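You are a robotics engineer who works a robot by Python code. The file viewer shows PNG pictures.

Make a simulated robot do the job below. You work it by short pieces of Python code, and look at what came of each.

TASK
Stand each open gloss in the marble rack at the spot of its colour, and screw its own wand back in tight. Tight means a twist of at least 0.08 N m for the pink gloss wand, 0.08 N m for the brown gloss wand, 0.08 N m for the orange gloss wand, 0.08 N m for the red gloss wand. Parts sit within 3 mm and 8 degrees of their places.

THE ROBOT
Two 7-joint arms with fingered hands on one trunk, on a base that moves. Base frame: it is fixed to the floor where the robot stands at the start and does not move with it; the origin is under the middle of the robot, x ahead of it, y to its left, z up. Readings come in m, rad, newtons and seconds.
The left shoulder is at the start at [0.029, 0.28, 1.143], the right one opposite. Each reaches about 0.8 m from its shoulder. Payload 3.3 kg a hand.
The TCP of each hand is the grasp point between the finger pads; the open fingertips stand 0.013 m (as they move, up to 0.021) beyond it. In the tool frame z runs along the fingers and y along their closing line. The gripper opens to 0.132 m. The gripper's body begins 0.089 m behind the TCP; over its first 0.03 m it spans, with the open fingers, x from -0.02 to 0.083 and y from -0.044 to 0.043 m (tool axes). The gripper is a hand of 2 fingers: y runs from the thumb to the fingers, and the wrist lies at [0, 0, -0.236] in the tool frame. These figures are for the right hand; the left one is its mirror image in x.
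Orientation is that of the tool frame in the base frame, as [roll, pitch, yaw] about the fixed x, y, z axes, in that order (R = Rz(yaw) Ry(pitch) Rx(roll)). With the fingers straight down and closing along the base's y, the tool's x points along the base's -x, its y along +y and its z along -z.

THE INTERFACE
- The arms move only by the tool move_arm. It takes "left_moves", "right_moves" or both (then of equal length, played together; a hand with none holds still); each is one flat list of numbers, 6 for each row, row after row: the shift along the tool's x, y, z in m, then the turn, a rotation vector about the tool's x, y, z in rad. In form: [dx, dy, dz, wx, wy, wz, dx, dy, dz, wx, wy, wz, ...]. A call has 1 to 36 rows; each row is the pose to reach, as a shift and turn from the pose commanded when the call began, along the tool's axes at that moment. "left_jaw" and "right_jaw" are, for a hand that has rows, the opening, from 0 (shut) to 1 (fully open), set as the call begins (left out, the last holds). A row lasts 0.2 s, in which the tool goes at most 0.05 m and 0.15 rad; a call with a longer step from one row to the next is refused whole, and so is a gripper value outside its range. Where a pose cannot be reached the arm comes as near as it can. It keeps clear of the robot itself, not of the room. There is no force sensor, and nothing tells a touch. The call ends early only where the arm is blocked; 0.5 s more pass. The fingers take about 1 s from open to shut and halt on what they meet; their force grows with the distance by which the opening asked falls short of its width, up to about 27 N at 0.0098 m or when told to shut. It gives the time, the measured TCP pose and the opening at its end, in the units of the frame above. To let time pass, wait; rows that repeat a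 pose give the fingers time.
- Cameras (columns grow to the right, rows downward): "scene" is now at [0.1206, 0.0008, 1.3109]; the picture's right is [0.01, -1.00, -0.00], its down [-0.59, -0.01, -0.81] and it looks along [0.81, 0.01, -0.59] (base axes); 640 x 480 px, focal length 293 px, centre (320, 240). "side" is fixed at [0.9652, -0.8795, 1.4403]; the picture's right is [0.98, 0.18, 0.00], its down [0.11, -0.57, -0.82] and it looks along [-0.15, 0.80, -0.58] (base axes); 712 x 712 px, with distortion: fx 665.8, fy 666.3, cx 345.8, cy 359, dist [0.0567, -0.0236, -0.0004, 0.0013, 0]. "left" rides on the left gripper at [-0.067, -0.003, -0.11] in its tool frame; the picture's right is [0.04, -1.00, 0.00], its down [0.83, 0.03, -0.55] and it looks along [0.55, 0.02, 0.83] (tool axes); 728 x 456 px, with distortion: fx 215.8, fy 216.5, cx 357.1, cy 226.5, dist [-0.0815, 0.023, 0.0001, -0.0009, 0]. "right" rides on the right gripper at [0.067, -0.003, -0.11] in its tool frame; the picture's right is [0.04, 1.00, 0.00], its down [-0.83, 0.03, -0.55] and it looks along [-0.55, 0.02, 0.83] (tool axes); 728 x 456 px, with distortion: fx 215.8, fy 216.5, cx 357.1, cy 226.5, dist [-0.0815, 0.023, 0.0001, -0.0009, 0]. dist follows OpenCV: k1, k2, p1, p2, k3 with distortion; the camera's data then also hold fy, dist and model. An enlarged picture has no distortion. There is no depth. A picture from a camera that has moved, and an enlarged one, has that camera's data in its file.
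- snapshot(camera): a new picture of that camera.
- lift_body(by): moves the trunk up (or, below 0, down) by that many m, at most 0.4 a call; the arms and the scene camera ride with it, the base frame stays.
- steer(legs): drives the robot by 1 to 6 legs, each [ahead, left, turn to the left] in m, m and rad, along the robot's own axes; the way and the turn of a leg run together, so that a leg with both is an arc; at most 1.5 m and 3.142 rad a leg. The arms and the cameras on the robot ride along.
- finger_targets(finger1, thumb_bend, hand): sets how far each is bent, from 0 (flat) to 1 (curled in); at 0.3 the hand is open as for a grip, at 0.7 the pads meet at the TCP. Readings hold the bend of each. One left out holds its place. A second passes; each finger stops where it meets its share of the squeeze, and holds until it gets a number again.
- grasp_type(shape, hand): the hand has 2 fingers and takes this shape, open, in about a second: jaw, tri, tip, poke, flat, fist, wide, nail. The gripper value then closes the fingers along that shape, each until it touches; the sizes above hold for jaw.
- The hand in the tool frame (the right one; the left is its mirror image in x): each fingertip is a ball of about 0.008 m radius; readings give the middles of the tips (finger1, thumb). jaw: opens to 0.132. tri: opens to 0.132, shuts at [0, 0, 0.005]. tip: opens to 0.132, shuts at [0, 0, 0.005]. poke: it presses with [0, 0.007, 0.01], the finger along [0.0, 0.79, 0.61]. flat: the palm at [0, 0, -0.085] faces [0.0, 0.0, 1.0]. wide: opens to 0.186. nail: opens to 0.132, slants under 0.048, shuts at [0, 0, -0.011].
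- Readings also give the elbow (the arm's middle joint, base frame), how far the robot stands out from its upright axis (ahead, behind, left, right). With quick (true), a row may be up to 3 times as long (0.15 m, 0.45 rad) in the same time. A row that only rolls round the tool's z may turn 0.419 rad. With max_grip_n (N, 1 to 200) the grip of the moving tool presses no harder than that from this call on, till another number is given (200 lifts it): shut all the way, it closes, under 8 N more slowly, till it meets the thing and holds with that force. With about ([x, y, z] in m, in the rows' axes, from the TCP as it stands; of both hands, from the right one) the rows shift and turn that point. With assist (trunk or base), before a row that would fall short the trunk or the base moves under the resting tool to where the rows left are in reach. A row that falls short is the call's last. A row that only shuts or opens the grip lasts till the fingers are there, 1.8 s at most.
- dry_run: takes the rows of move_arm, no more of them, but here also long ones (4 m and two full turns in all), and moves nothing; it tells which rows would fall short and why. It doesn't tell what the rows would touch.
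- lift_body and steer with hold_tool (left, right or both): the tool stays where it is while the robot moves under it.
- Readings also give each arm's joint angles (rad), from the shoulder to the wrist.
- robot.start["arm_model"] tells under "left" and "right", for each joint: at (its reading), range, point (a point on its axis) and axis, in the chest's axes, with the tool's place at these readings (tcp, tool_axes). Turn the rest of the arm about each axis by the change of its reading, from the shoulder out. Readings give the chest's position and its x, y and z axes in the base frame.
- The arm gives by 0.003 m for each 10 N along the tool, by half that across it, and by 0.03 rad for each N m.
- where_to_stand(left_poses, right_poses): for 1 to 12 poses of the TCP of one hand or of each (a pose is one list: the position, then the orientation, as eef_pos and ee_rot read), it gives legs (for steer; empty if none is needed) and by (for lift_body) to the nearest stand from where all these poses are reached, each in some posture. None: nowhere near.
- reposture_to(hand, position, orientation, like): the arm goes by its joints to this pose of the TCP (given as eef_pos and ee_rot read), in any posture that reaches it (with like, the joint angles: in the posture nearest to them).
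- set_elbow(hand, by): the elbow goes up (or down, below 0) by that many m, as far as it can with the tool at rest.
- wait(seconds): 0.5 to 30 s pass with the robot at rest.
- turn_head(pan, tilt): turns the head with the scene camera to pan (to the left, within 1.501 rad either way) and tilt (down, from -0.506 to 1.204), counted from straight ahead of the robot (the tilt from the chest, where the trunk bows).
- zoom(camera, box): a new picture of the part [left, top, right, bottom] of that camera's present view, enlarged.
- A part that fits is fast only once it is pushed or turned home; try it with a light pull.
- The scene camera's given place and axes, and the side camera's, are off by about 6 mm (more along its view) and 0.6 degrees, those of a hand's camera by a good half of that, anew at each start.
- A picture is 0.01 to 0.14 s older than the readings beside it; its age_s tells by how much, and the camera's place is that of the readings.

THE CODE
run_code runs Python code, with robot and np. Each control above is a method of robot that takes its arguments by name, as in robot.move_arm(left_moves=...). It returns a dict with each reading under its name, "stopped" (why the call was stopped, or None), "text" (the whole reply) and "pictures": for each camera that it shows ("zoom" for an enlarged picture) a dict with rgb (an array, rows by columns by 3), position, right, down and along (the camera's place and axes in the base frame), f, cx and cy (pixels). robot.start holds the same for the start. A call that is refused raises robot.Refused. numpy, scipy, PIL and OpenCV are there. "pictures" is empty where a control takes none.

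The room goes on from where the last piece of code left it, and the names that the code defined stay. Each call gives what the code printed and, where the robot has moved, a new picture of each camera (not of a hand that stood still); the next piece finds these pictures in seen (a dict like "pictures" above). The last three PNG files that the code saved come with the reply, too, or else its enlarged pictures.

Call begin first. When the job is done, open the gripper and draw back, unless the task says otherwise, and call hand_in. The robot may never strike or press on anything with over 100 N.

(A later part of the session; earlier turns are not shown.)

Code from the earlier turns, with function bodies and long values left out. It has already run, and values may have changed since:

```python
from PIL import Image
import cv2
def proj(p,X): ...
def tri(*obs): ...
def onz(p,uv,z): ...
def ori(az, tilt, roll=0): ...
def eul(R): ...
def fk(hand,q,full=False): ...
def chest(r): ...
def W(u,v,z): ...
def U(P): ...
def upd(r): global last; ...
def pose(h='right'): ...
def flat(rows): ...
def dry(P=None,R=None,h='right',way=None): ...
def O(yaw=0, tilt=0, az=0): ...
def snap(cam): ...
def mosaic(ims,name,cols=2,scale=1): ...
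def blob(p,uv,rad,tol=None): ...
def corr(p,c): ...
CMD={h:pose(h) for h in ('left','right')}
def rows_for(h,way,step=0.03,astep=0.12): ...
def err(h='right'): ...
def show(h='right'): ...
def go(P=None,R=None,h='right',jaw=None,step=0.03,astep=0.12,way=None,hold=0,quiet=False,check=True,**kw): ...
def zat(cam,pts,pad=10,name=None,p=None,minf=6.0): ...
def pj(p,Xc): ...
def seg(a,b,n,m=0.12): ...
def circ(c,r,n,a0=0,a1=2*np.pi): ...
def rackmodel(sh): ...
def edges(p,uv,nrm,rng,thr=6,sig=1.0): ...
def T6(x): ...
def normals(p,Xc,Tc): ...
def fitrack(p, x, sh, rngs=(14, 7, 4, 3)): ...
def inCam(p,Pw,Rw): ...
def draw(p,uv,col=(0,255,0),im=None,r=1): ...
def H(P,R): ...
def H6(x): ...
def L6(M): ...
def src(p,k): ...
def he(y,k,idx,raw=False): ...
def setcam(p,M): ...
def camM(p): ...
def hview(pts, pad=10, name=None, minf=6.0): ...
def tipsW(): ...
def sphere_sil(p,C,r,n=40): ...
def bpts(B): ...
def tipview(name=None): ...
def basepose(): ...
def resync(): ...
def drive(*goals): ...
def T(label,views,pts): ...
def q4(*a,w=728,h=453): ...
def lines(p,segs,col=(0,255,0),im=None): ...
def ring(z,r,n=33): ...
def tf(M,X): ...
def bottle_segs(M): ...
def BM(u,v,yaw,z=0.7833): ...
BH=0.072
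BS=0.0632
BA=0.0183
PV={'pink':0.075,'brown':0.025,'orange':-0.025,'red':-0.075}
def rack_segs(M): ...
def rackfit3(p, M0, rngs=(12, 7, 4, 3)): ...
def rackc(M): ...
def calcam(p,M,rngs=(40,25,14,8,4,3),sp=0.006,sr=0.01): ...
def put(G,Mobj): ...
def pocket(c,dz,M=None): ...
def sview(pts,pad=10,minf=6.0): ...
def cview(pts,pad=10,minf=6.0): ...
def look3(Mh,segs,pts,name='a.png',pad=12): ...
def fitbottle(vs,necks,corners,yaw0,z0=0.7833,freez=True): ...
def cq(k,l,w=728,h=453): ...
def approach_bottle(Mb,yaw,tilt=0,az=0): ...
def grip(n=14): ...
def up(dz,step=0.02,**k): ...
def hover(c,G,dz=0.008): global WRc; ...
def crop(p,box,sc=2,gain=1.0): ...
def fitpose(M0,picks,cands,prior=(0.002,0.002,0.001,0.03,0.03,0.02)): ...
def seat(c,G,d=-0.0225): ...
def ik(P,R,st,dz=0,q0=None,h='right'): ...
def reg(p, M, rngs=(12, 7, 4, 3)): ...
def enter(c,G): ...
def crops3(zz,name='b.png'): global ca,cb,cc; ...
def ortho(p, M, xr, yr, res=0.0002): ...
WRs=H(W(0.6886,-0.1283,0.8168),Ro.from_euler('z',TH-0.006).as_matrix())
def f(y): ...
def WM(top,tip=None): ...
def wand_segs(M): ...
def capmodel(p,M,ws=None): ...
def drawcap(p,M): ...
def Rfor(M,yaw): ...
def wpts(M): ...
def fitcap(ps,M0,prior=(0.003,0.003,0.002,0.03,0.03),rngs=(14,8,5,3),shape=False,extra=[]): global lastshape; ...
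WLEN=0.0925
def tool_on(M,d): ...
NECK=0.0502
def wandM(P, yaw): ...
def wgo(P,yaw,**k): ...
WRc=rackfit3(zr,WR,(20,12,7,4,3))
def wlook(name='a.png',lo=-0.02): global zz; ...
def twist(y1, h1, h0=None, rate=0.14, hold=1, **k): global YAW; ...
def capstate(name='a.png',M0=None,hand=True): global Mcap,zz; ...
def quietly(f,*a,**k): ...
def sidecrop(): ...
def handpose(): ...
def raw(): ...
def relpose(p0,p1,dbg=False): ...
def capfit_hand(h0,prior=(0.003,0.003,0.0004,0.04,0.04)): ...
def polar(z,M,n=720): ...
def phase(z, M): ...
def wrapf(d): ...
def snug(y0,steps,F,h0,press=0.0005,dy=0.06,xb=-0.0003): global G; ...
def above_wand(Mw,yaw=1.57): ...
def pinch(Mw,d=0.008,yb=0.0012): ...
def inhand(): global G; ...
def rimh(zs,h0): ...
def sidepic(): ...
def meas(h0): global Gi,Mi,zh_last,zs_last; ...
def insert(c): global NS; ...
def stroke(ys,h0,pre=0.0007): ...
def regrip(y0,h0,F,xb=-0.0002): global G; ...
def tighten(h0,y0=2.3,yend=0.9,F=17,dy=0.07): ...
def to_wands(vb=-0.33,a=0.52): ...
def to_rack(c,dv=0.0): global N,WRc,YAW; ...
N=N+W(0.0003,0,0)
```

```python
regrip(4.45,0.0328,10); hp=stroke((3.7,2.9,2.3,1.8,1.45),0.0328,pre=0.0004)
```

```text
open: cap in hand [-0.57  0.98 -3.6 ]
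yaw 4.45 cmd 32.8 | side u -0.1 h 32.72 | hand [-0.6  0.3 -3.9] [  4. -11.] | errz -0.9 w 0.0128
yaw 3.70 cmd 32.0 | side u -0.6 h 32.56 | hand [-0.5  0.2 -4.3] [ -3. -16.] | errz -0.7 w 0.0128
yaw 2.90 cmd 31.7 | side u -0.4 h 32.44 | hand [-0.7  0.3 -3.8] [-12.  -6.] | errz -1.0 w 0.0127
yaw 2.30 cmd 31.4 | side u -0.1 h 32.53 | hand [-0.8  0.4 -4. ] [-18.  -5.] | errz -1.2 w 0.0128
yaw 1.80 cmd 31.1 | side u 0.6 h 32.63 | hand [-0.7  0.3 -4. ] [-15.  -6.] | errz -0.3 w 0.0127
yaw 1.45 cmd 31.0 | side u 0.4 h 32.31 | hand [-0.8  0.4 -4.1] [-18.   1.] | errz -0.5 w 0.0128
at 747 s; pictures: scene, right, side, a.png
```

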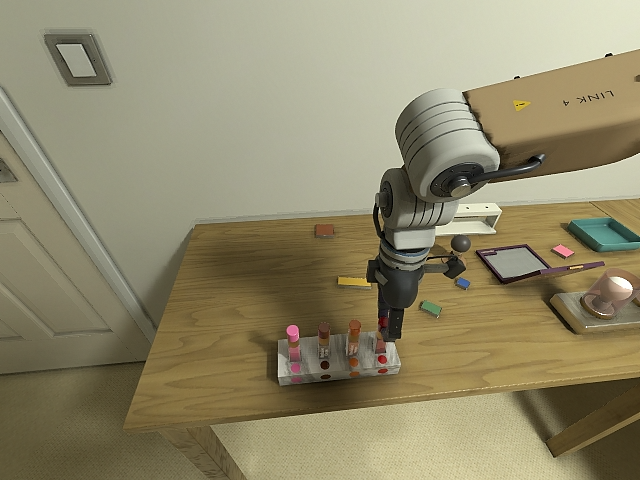

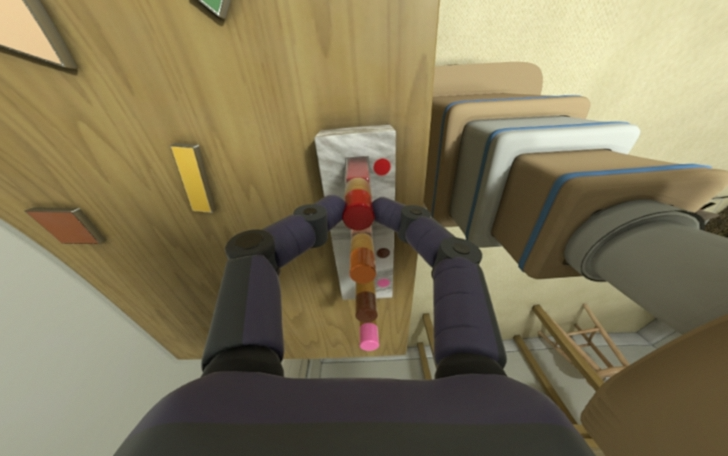

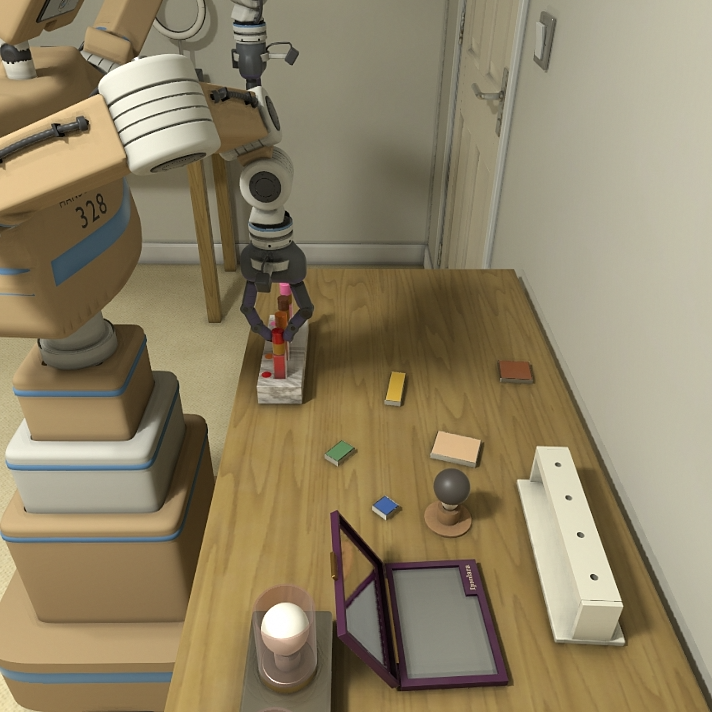

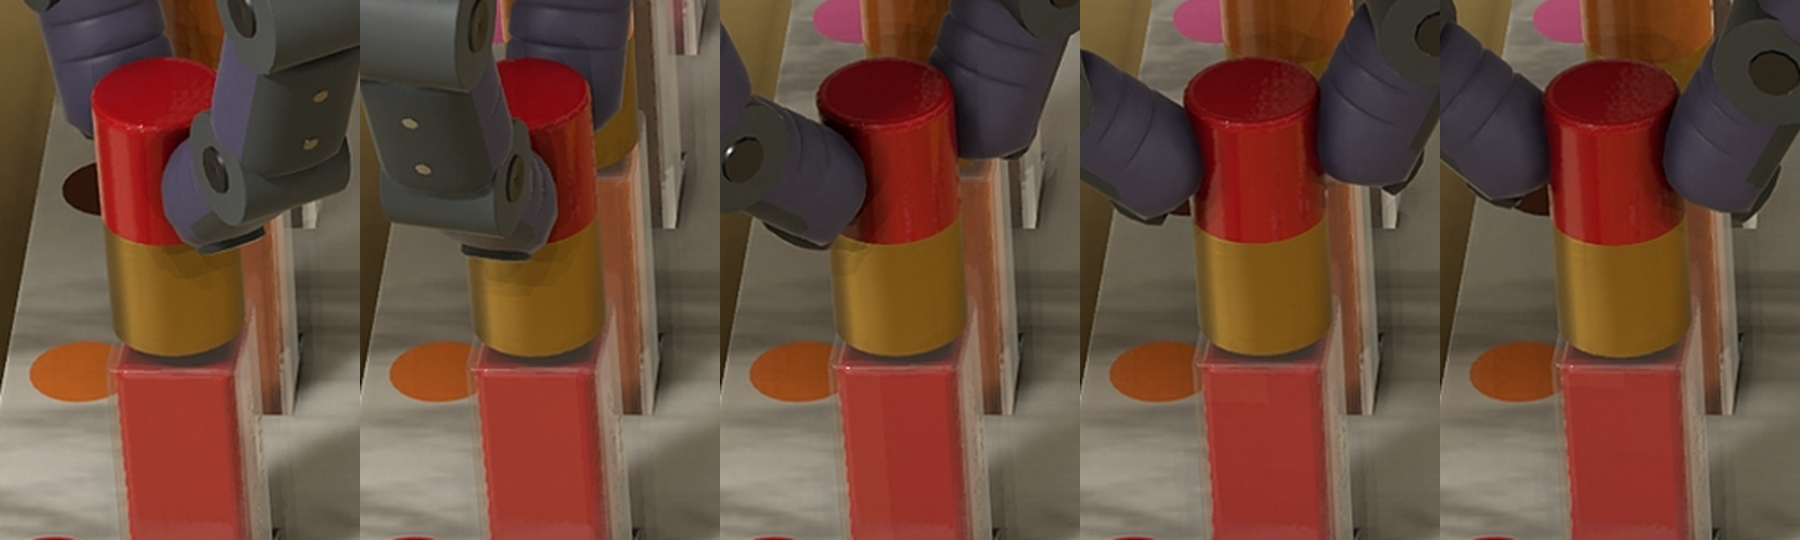

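```python
go(jaw=0.23,hold=2,quiet=True); upd(robot.wait(seconds=0.5)); meas(0.0314); Image.fromarray(sidecrop()).save('a.png')
```

```text
yaw 1.45 cmd 31.0 | side u 0.1 h 30.84 | hand [ 1.8  0.3 -4. ] [7. 1.] | errz -0.8 w 0.0282
at 749 s; pictures: scene, right, side, a.png
```

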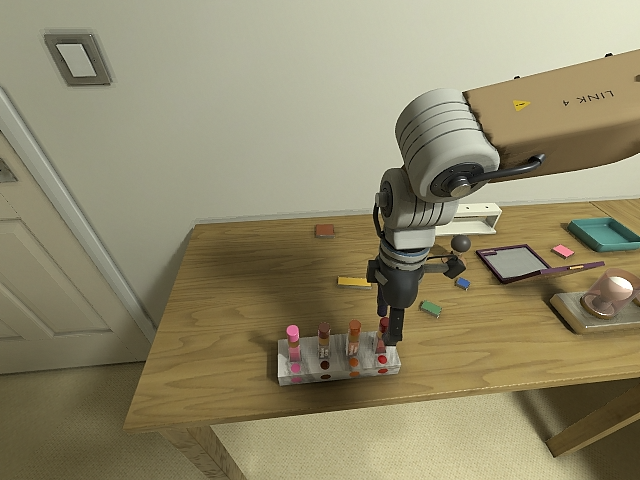

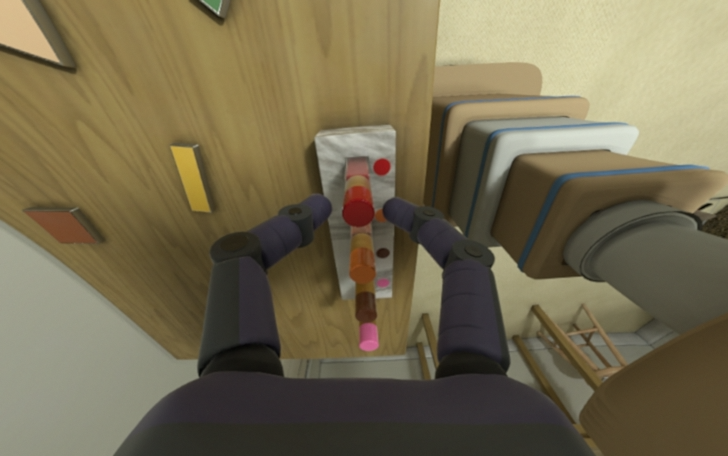

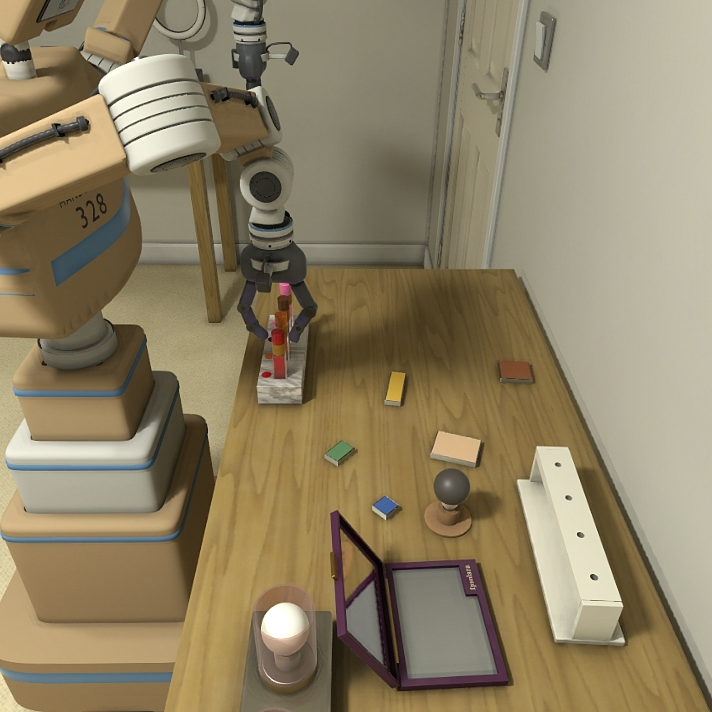

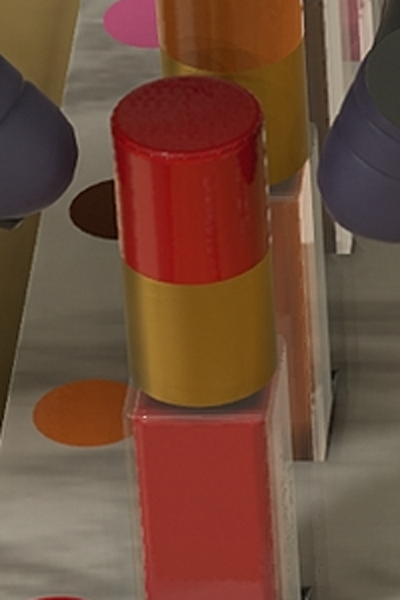

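```python
N=N+W(0.0,-0.0011,0)
tq=tighten(0.0312,y0=2.3,yend=0.8,F=17,dy=0.07)
```

```text
open: cap in hand [ 0.17  1.13 -3.7 ]
yaw 2.30 cmd 31.2 | side u 0.9 h 31.86 | hand [ 0.3  0.5 -4.2] [-3.  9.] | errz 0.6 w 0.0139
 yaw 2.23 cap -0.072 (amp 22.6) x 0.30
 yaw 2.16 cap -0.055 (amp 21.9) x 0.33
 yaw 2.09 cap -0.071 (amp 23.0) x 0.30
 yaw 2.02 cap -0.070 (amp 22.6) x 0.24
 yaw 1.95 cap -0.070 (amp 22.5) x 0.24
 yaw 1.88 cap -0.067 (amp 23.4) x 0.27
 yaw 1.81 cap -0.060 (amp 22.6) x 0.21
 yaw 1.74 cap -0.062 (amp 22.5) x 0.10
 yaw 1.67 cap -0.041 (amp 21.8) x 0.00
 yaw 1.60 cap -0.059 (amp 21.9) x -0.10
 yaw 1.53 cap -0.056 (amp 22.8) x 0.03
 yaw 1.46 cap -0.051 (amp 23.2) x 0.06
 yaw 1.39 cap -0.049 (amp 22.8) x 0.06
 yaw 1.32 cap -0.051 (amp 22.1) x -0.06
 yaw 1.25 cap -0.067 (amp 21.9) x -0.03
 yaw 1.18 cap -0.058 (amp 21.6) x 0.07
 yaw 1.11 cap -0.003 (amp 21.7) x -0.13
 yaw 1.04 cap -0.007 (amp 21.4) x 0.17
slip cap turned -0.97; on release 0.040
spring-back mm,mrad [ 0.13 -0.21  0.72 -0.44  0.16 -7.73] 0.17 => twist about 0.258 N m
yaw 1.04 cmd 30.1 | side u 0.2 h 30.60 | hand [ 0.1  0.3 -3.5] [9. 2.] | errz -0.1 w 0.0329
at 776 s; pictures: scene, right, side, b.png, a.png
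```

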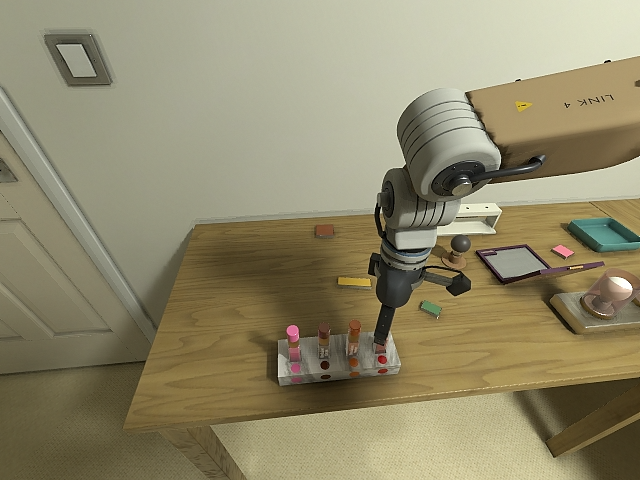

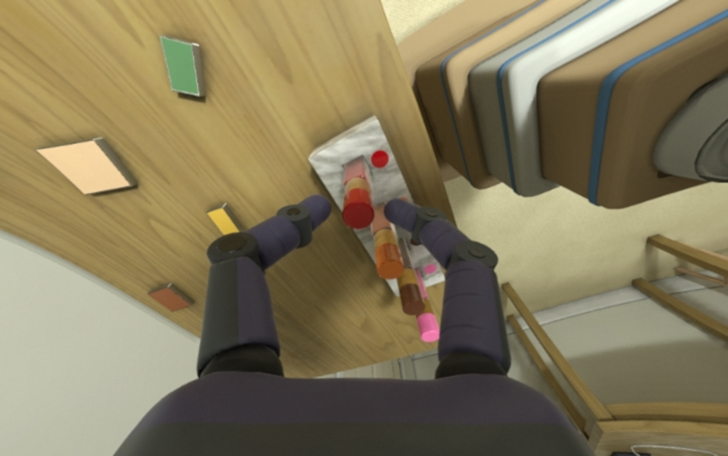

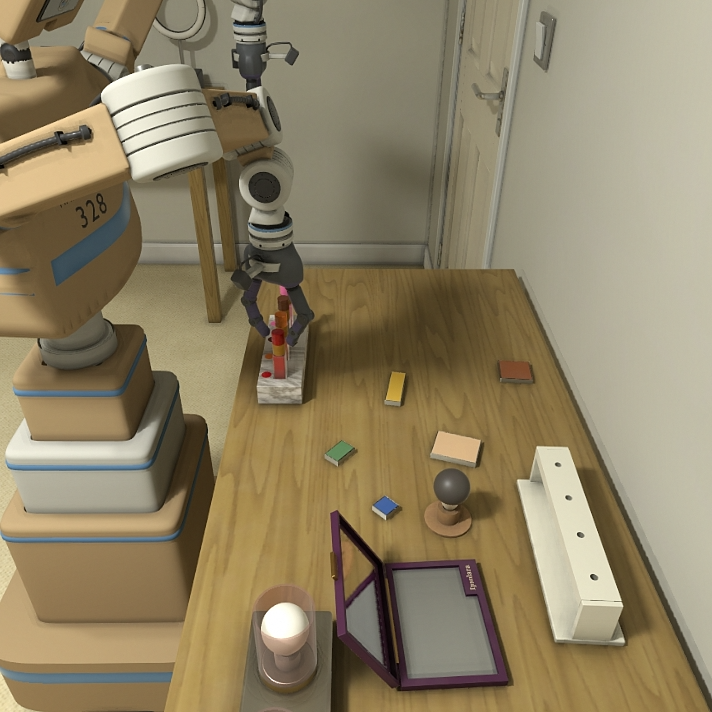

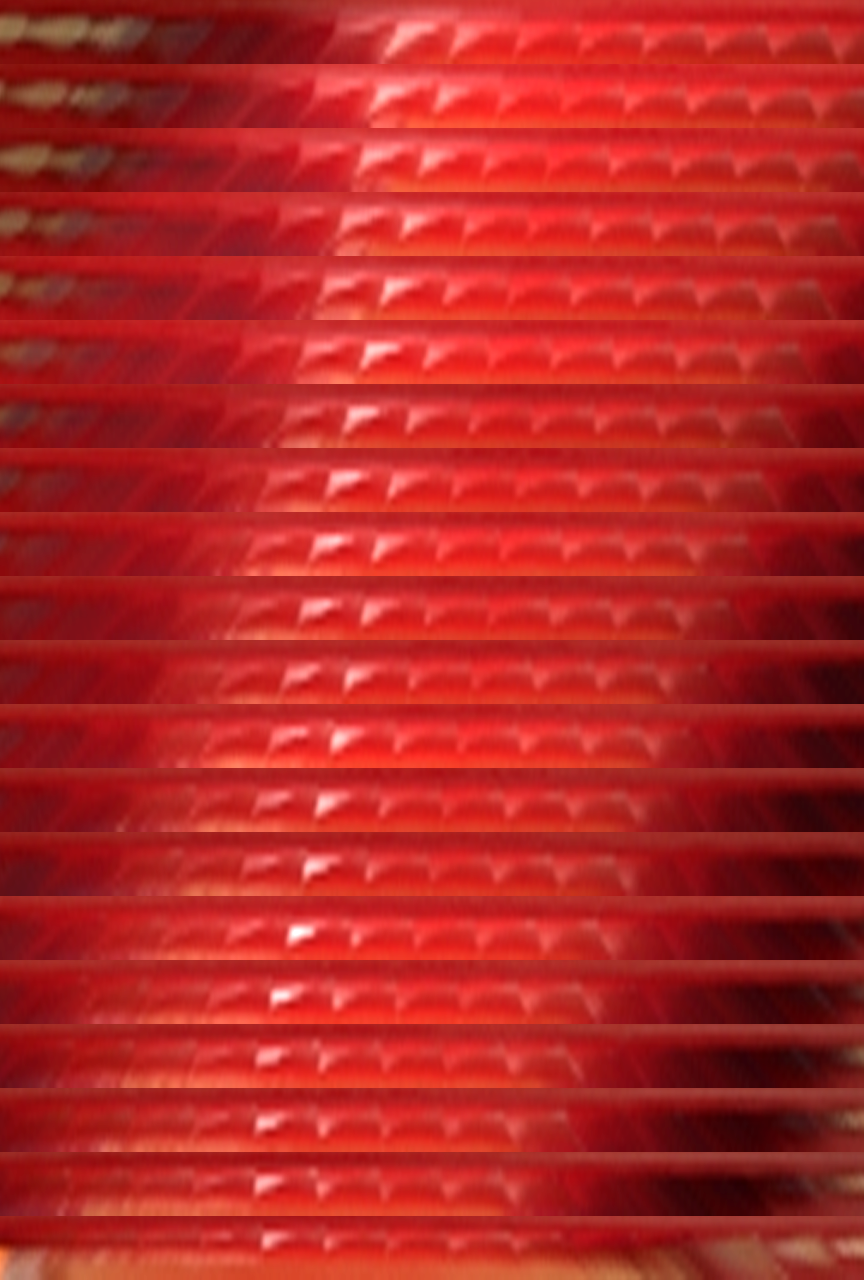

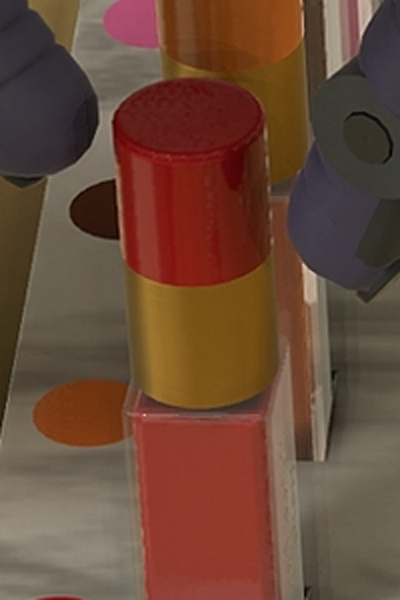

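```python
up(0.96-CMD['right'][0][2],0.012)
cols=['pink','brown','orange','red']
for c in cols:
    NS=tf(pocket(c,NECK,WRs),[0,0,0])[0]; zs=sidepic()
    try: print(c,np.array(rimh(zs,0.0305))*1000)
    except Exception as e: print(c,e)
go(W(0.70,-0.215,1.0),O(1.57),step=0.02)
pts=np.vstack([tf(pocket(c,dz,WRc),[0,0,0]) for c in cols for dz in (0.02,NECK+0.035)])
zc=cview(pts,pad=8); Image.fromarray(zc['rgb']).resize((1280,960)).save('a.png')
```

```text
right cmd [ 0.6886 -0.2035  0.96  ] err mm [-0.7  1.6 -0.3] mrad [2. 2. 1.] w 0.0329 q [2.253, 0.257, -1.96, 1.833, -1.204, 0.538, 0.511]
pink [ 1.4321 28.7367]
brown [ 0.0623 29.1037]
orange [ 0.3631 30.4505]
red [ 0.2832 30.5878]
right cmd [ 0.7   -0.215  1.   ] err mm [ 0.6  0.9 -0.2] mrad [-2.  7.  4.] w 0.0329 q [2.391, 0.241, -2.054, 1.74, -1.176, 0.696, -0.122]
at 779 s; pictures: scene, right, side, a.png
```

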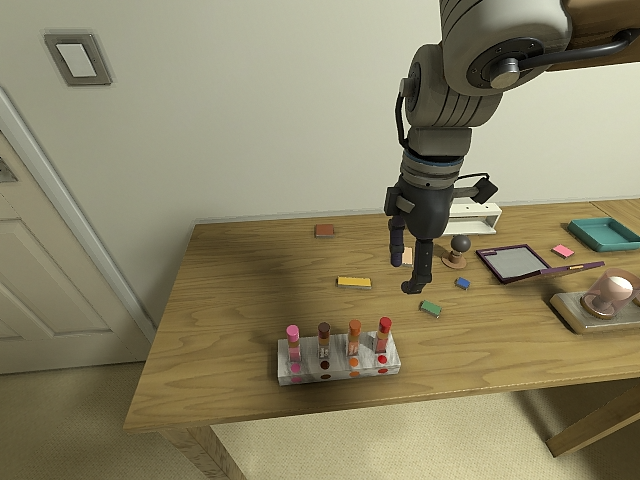

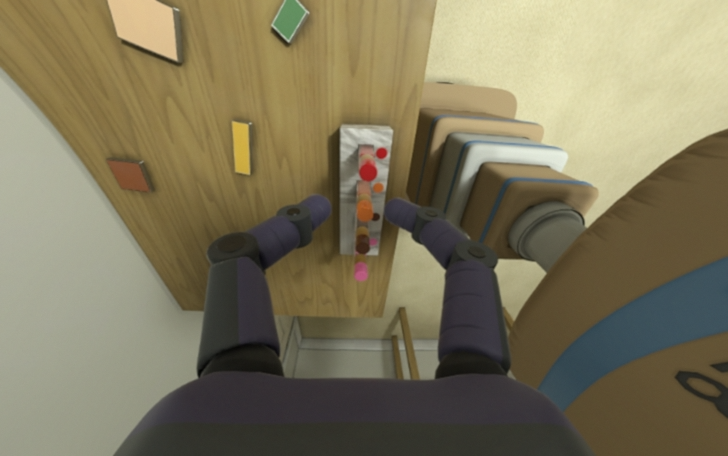

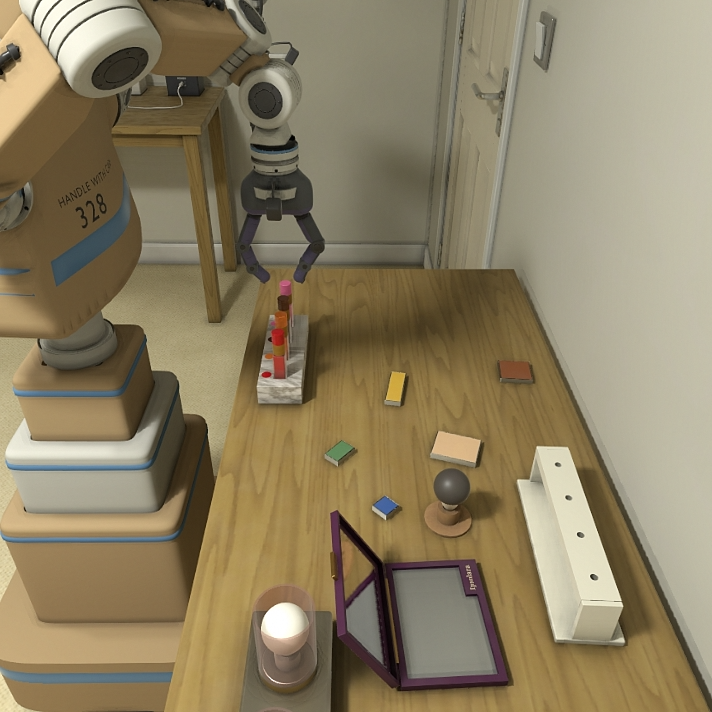

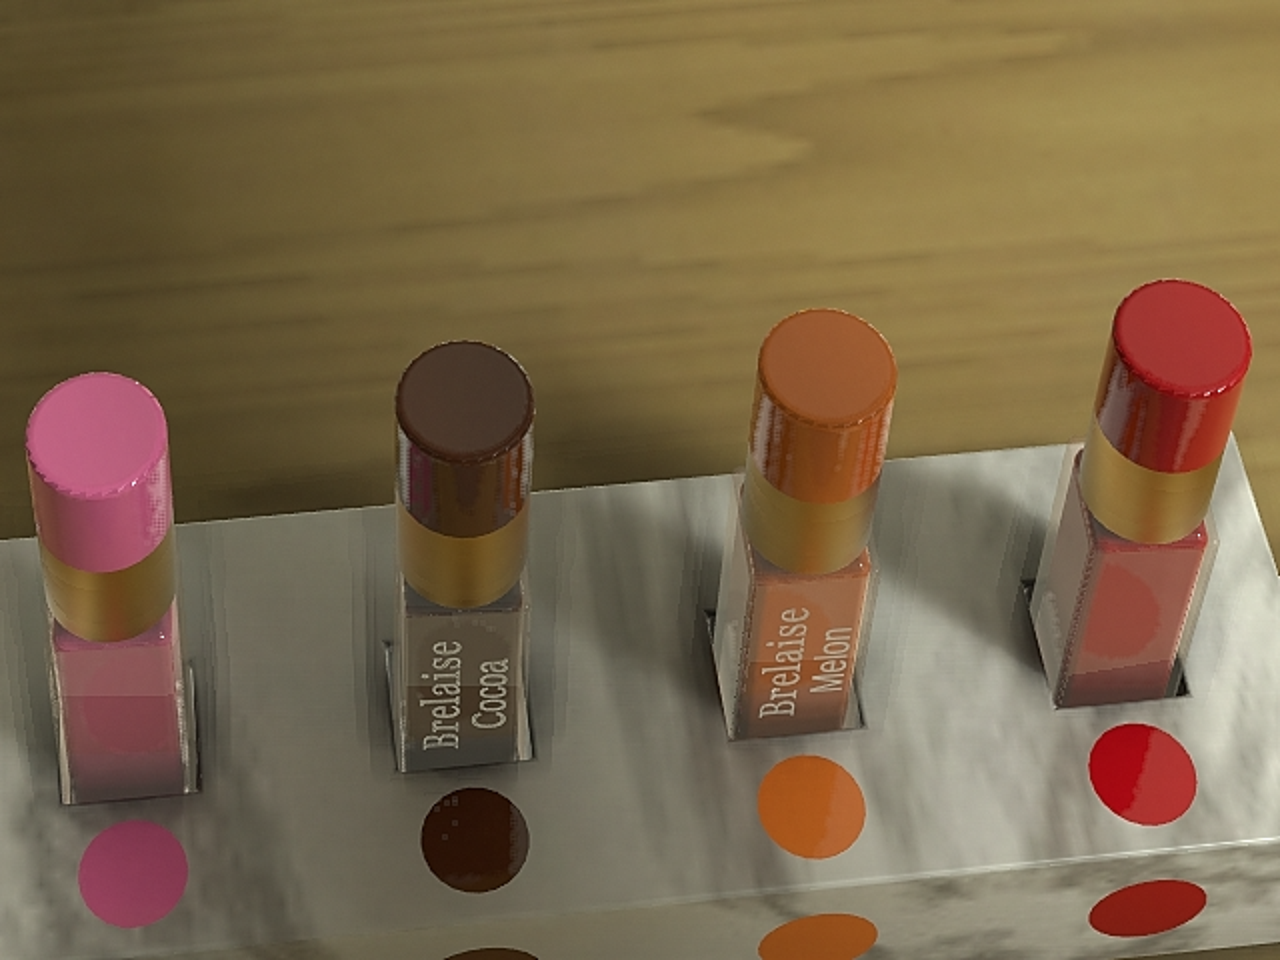

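```python
c='pink'; vb=-0.128+PV[c]+0.143
drive((0.315,vb,0))
G=H([0,0.0006,-0.0035],np.diag([-1.,1,-1]))
N=tf(pocket(c,NECK),[0,0,0])[0]; NS=tf(pocket(c,NECK,WRs),[0,0,0])[0]
wgo(N+[0,0,0.0306+0.06],1.57,step=0.02,hold=2); YAW=1.57; upd(robot.wait(seconds=0.5))
Mw=H(N+[0,0,0.0306],(H(*CMD['right'])@G)[:3,:3])
h1=hview(wpts(Mw),pad=14); M1=fitcap([h1],Mw,prior=(0.004,0.004,0.001,0.01,0.01),rngs=(35,20,12,8,5,3))
wgo(M1[:3,3]+[0,0,0.022],1.57,step=0.01,hold=2); upd(robot.wait(seconds=0.5))
h2=hview(wpts(M1),pad=14); M1=fitcap([h2],M1,prior=(0.003,0.003,0.001,0.01,0.01))
print(U(M1[:3,3]),U(N)); pts=np.vstack([tipsW(),tf(M1,[0,0,-0.04])])
mosaic([drawcap(h2,M1),drawcap(sview(pts),M1),drawcap(cview(pts),M1)],'a.png',3,0.88)
```

```text
base [0.3163 0.0933] -0.0011768938239354876
right cmd [ 0.6991 -0.0655  1.    ] err mm [ 0.9  0.1 -0.3] mrad [-3.  6. -0.] w 0.0329 q [2.391, 0.241, -2.053, 1.74, -1.176, 0.695, -0.119]
right cmd [ 0.689  -0.0532  0.9545] err mm [-0.4 -0.1  0.6] mrad [-3.  6.  2.] w 0.0329 q [2.286, 0.234, -2.028, 1.829, -1.129, 0.56, -0.003]
cap fit [-0.17 -0.46  0.05 -2.55 -4.2   0.    0.   -0.  ] res 0.42
right cmd [ 0.6894 -0.0534  0.9166] err mm [-0.8  1.1 -0.1] mrad [-3.  6.  2.] w 0.0329 q [2.194, 0.23, -2.053, 1.852, -1.094, 0.454, 0.019]
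cap fit [-0.17 -0.01  0.52 -5.71 -2.01  0.    0.   -0.  ] res 0.44
[ 0.6888 -0.0535  0.8986] [ 0.6884 -0.0532  0.8674]
at 785 s; pictures: scene, right, left, side, a.png
```

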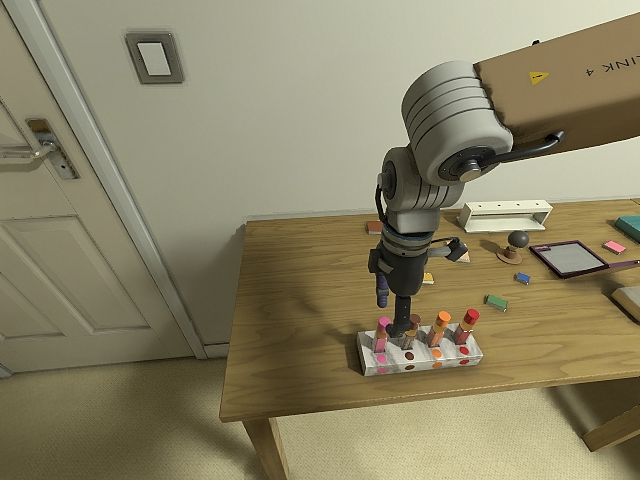

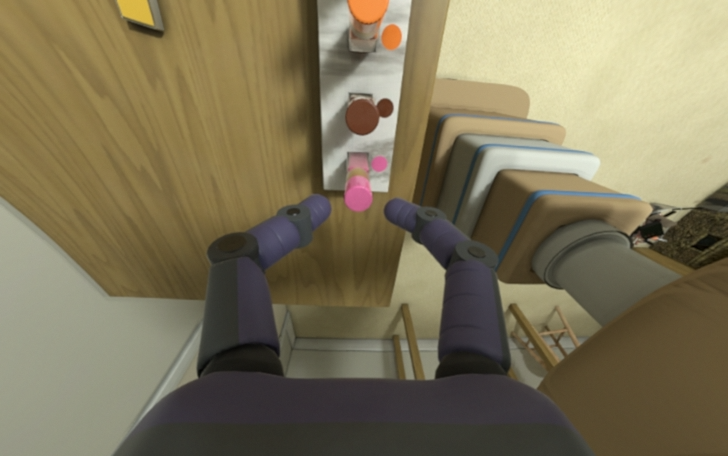

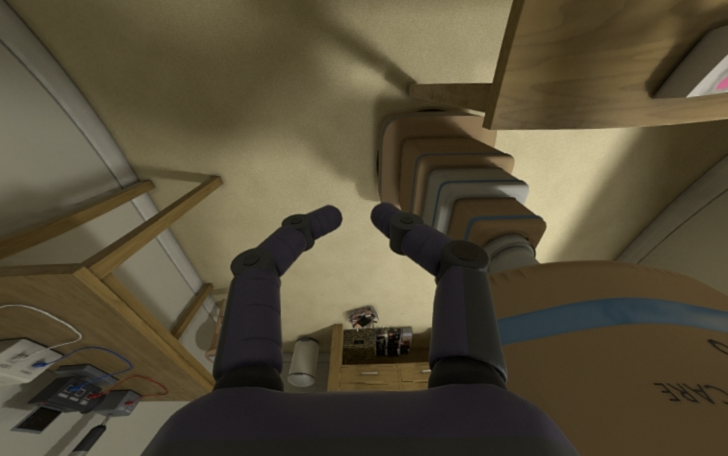

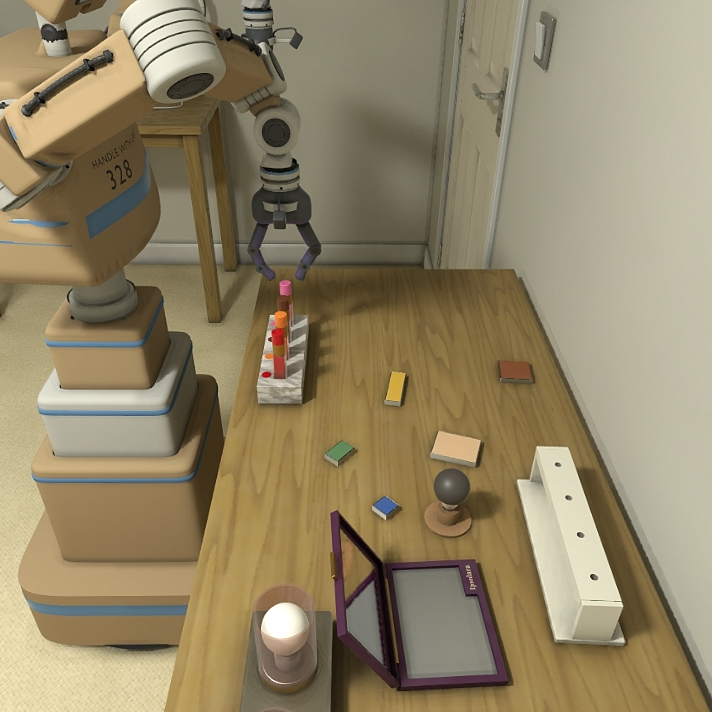

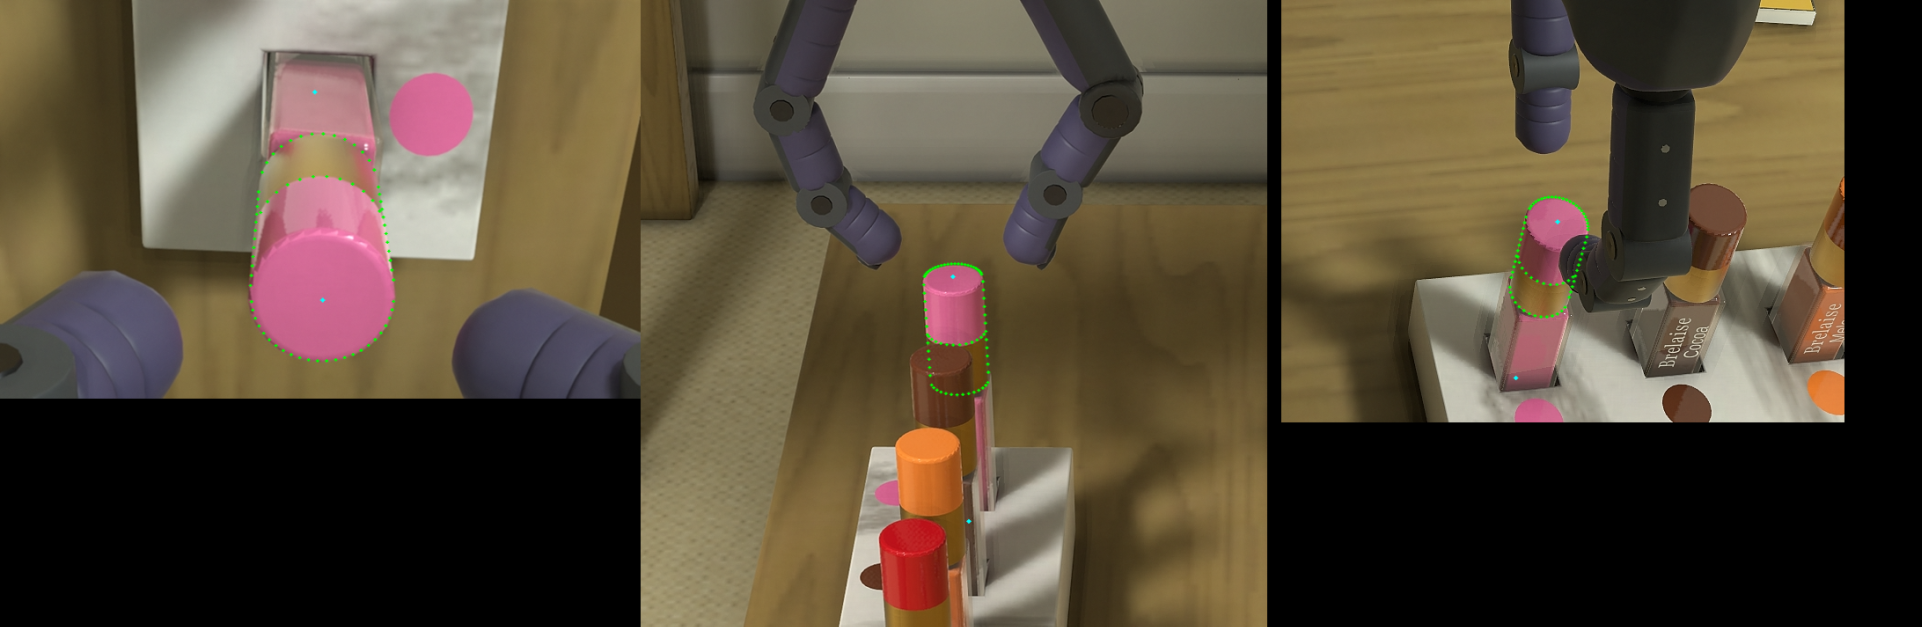

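```python
N=M1[:3,3]-[0,0,0.0306]
wgo(N+[0,0,0.0306],1.57,step=0.006,hold=1)
tq=tighten(0.0306,y0=1.9,yend=1.2,F=16,dy=0.055)
```

```text
right cmd [ 0.6894 -0.0535  0.8951] err mm [ 0.8  0.  -1. ] mrad [-3.  6.  2.] w 0.0329 q [2.143, 0.227, -2.07, 1.854, -1.077, 0.396, 0.023]
open: cap in hand [-0.35  0.87 -3.5 ]
yaw 1.90 cmd 30.6 | side u -0.4 h 31.33 | hand [-0.7  1.  -3.9] [-0. 10.] | errz -1.0 w 0.0141
 yaw 1.84 cap -0.044 (amp 13.8) x -0.65
 yaw 1.79 cap -0.011 (amp 12.4) x -0.37
 yaw 1.74 cap -0.006 (amp 13.2) x -0.36
 yaw 1.68 cap -0.006 (amp 11.6) x -0.23
slip cap turned -0.07; on release 0.008
spring-back mm,mrad [-0.01  0.03  0.61  0.27  0.11 -4.67] 0.128 => twist about 0.156 N m
yaw 1.68 cmd 30.0 | side u -1.6 h 28.01 | hand [ 0.3  0.7 -3.6] [17. 11.] | errz 0.2 w 0.0325
at 798 s; pictures: scene, right, side, b.png, a.png
```

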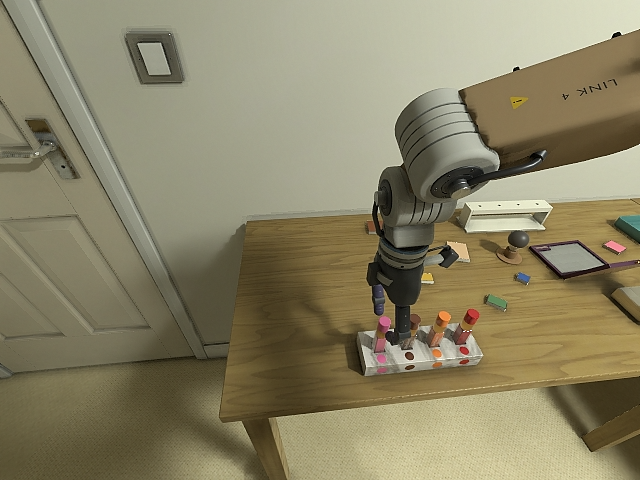

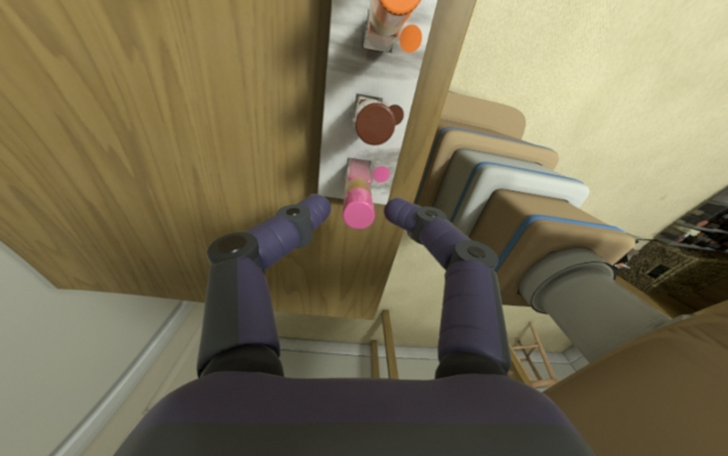

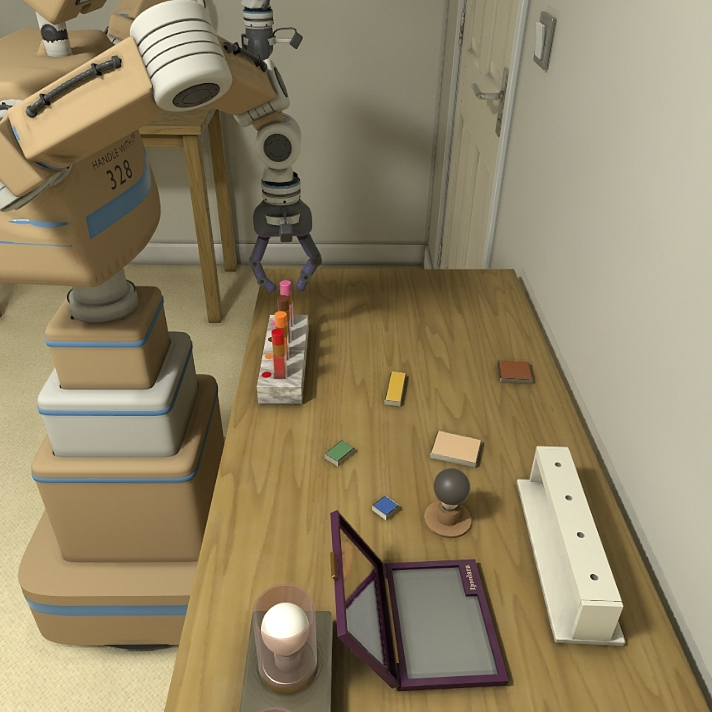

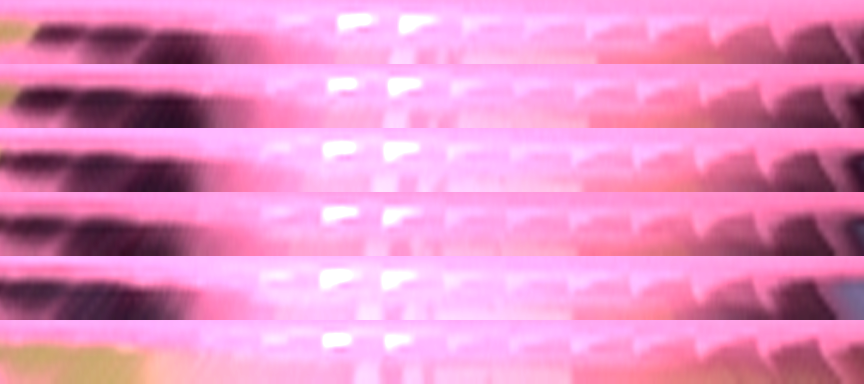

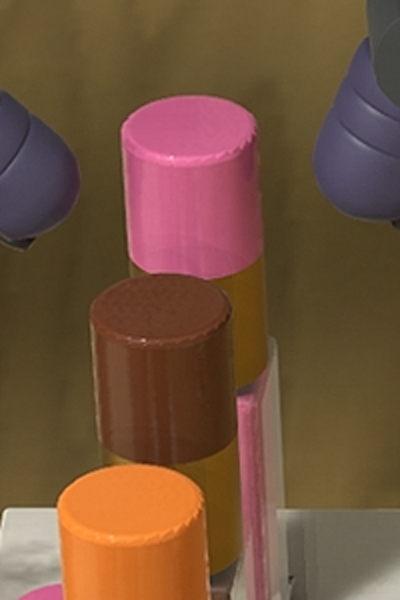

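```python
up(0.03,0.01); go(W(0.70,-0.16,1.0),O(1.57),step=0.02,hold=1); upd(robot.wait(seconds=0.5))
print(BA,BS,BH,NECK,PV)
def rect(z,M,half=0.02,n=400):
    g=np.linspace(-half,half,n); vv,uu=np.meshgrid(-g,-g)   # rows: far->near (u down), cols: left(+v)->right
    P=tf(M,np.c_[uu.ravel(),vv.ravel(),np.zeros(n*n)]); uv=proj(z,P).astype(np.float32)
    return cv2.remap(z['rgb'],uv[:,0].reshape(n,n),uv[:,1].reshape(n,n),cv2.INTER_CUBIC)
def yawlook():
    ims=[];ims2=[]
    for c in cols:
        z=cview(np.vstack([tf(pocket(c,0.0),[0,0,0]),tf(pocket(c,NECK),[0,0,0])]),pad=6)
        ims2.append(cv2.resize(z['rgb'][:,160:480],(480,720),interpolation=cv2.INTER_CUBIC))
        im=rect(z,pocket(c,NECK-(BH-BS)),0.016,480)
        ims.append(im)
    mosaic(ims,'a.png',4); mosaic(ims2,'b.png',4)
yawlook()
```

```text
right cmd [ 0.6894 -0.0534  0.9245] err mm [-0.6  0.1 -0.6] mrad [-6.  5. -0.] w 0.0325 q [2.222, 0.225, -2.054, 1.847, -1.096, 0.483, -0.091]
right cmd [ 0.7  -0.16  1.  ] err mm [-0.2  0.3 -0.1] mrad [1. 4. 3.] w 0.0325 q [2.452, 0.48, -2.168, 1.833, -1.236, 0.661, -0.335]
0.0183 0.0632 0.072 0.0502 {'pink': 0.075, 'brown': 0.025, 'orange': -0.025, 'red': -0.075}
at 802 s; pictures: scene, right, side, a.png, b.png
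```

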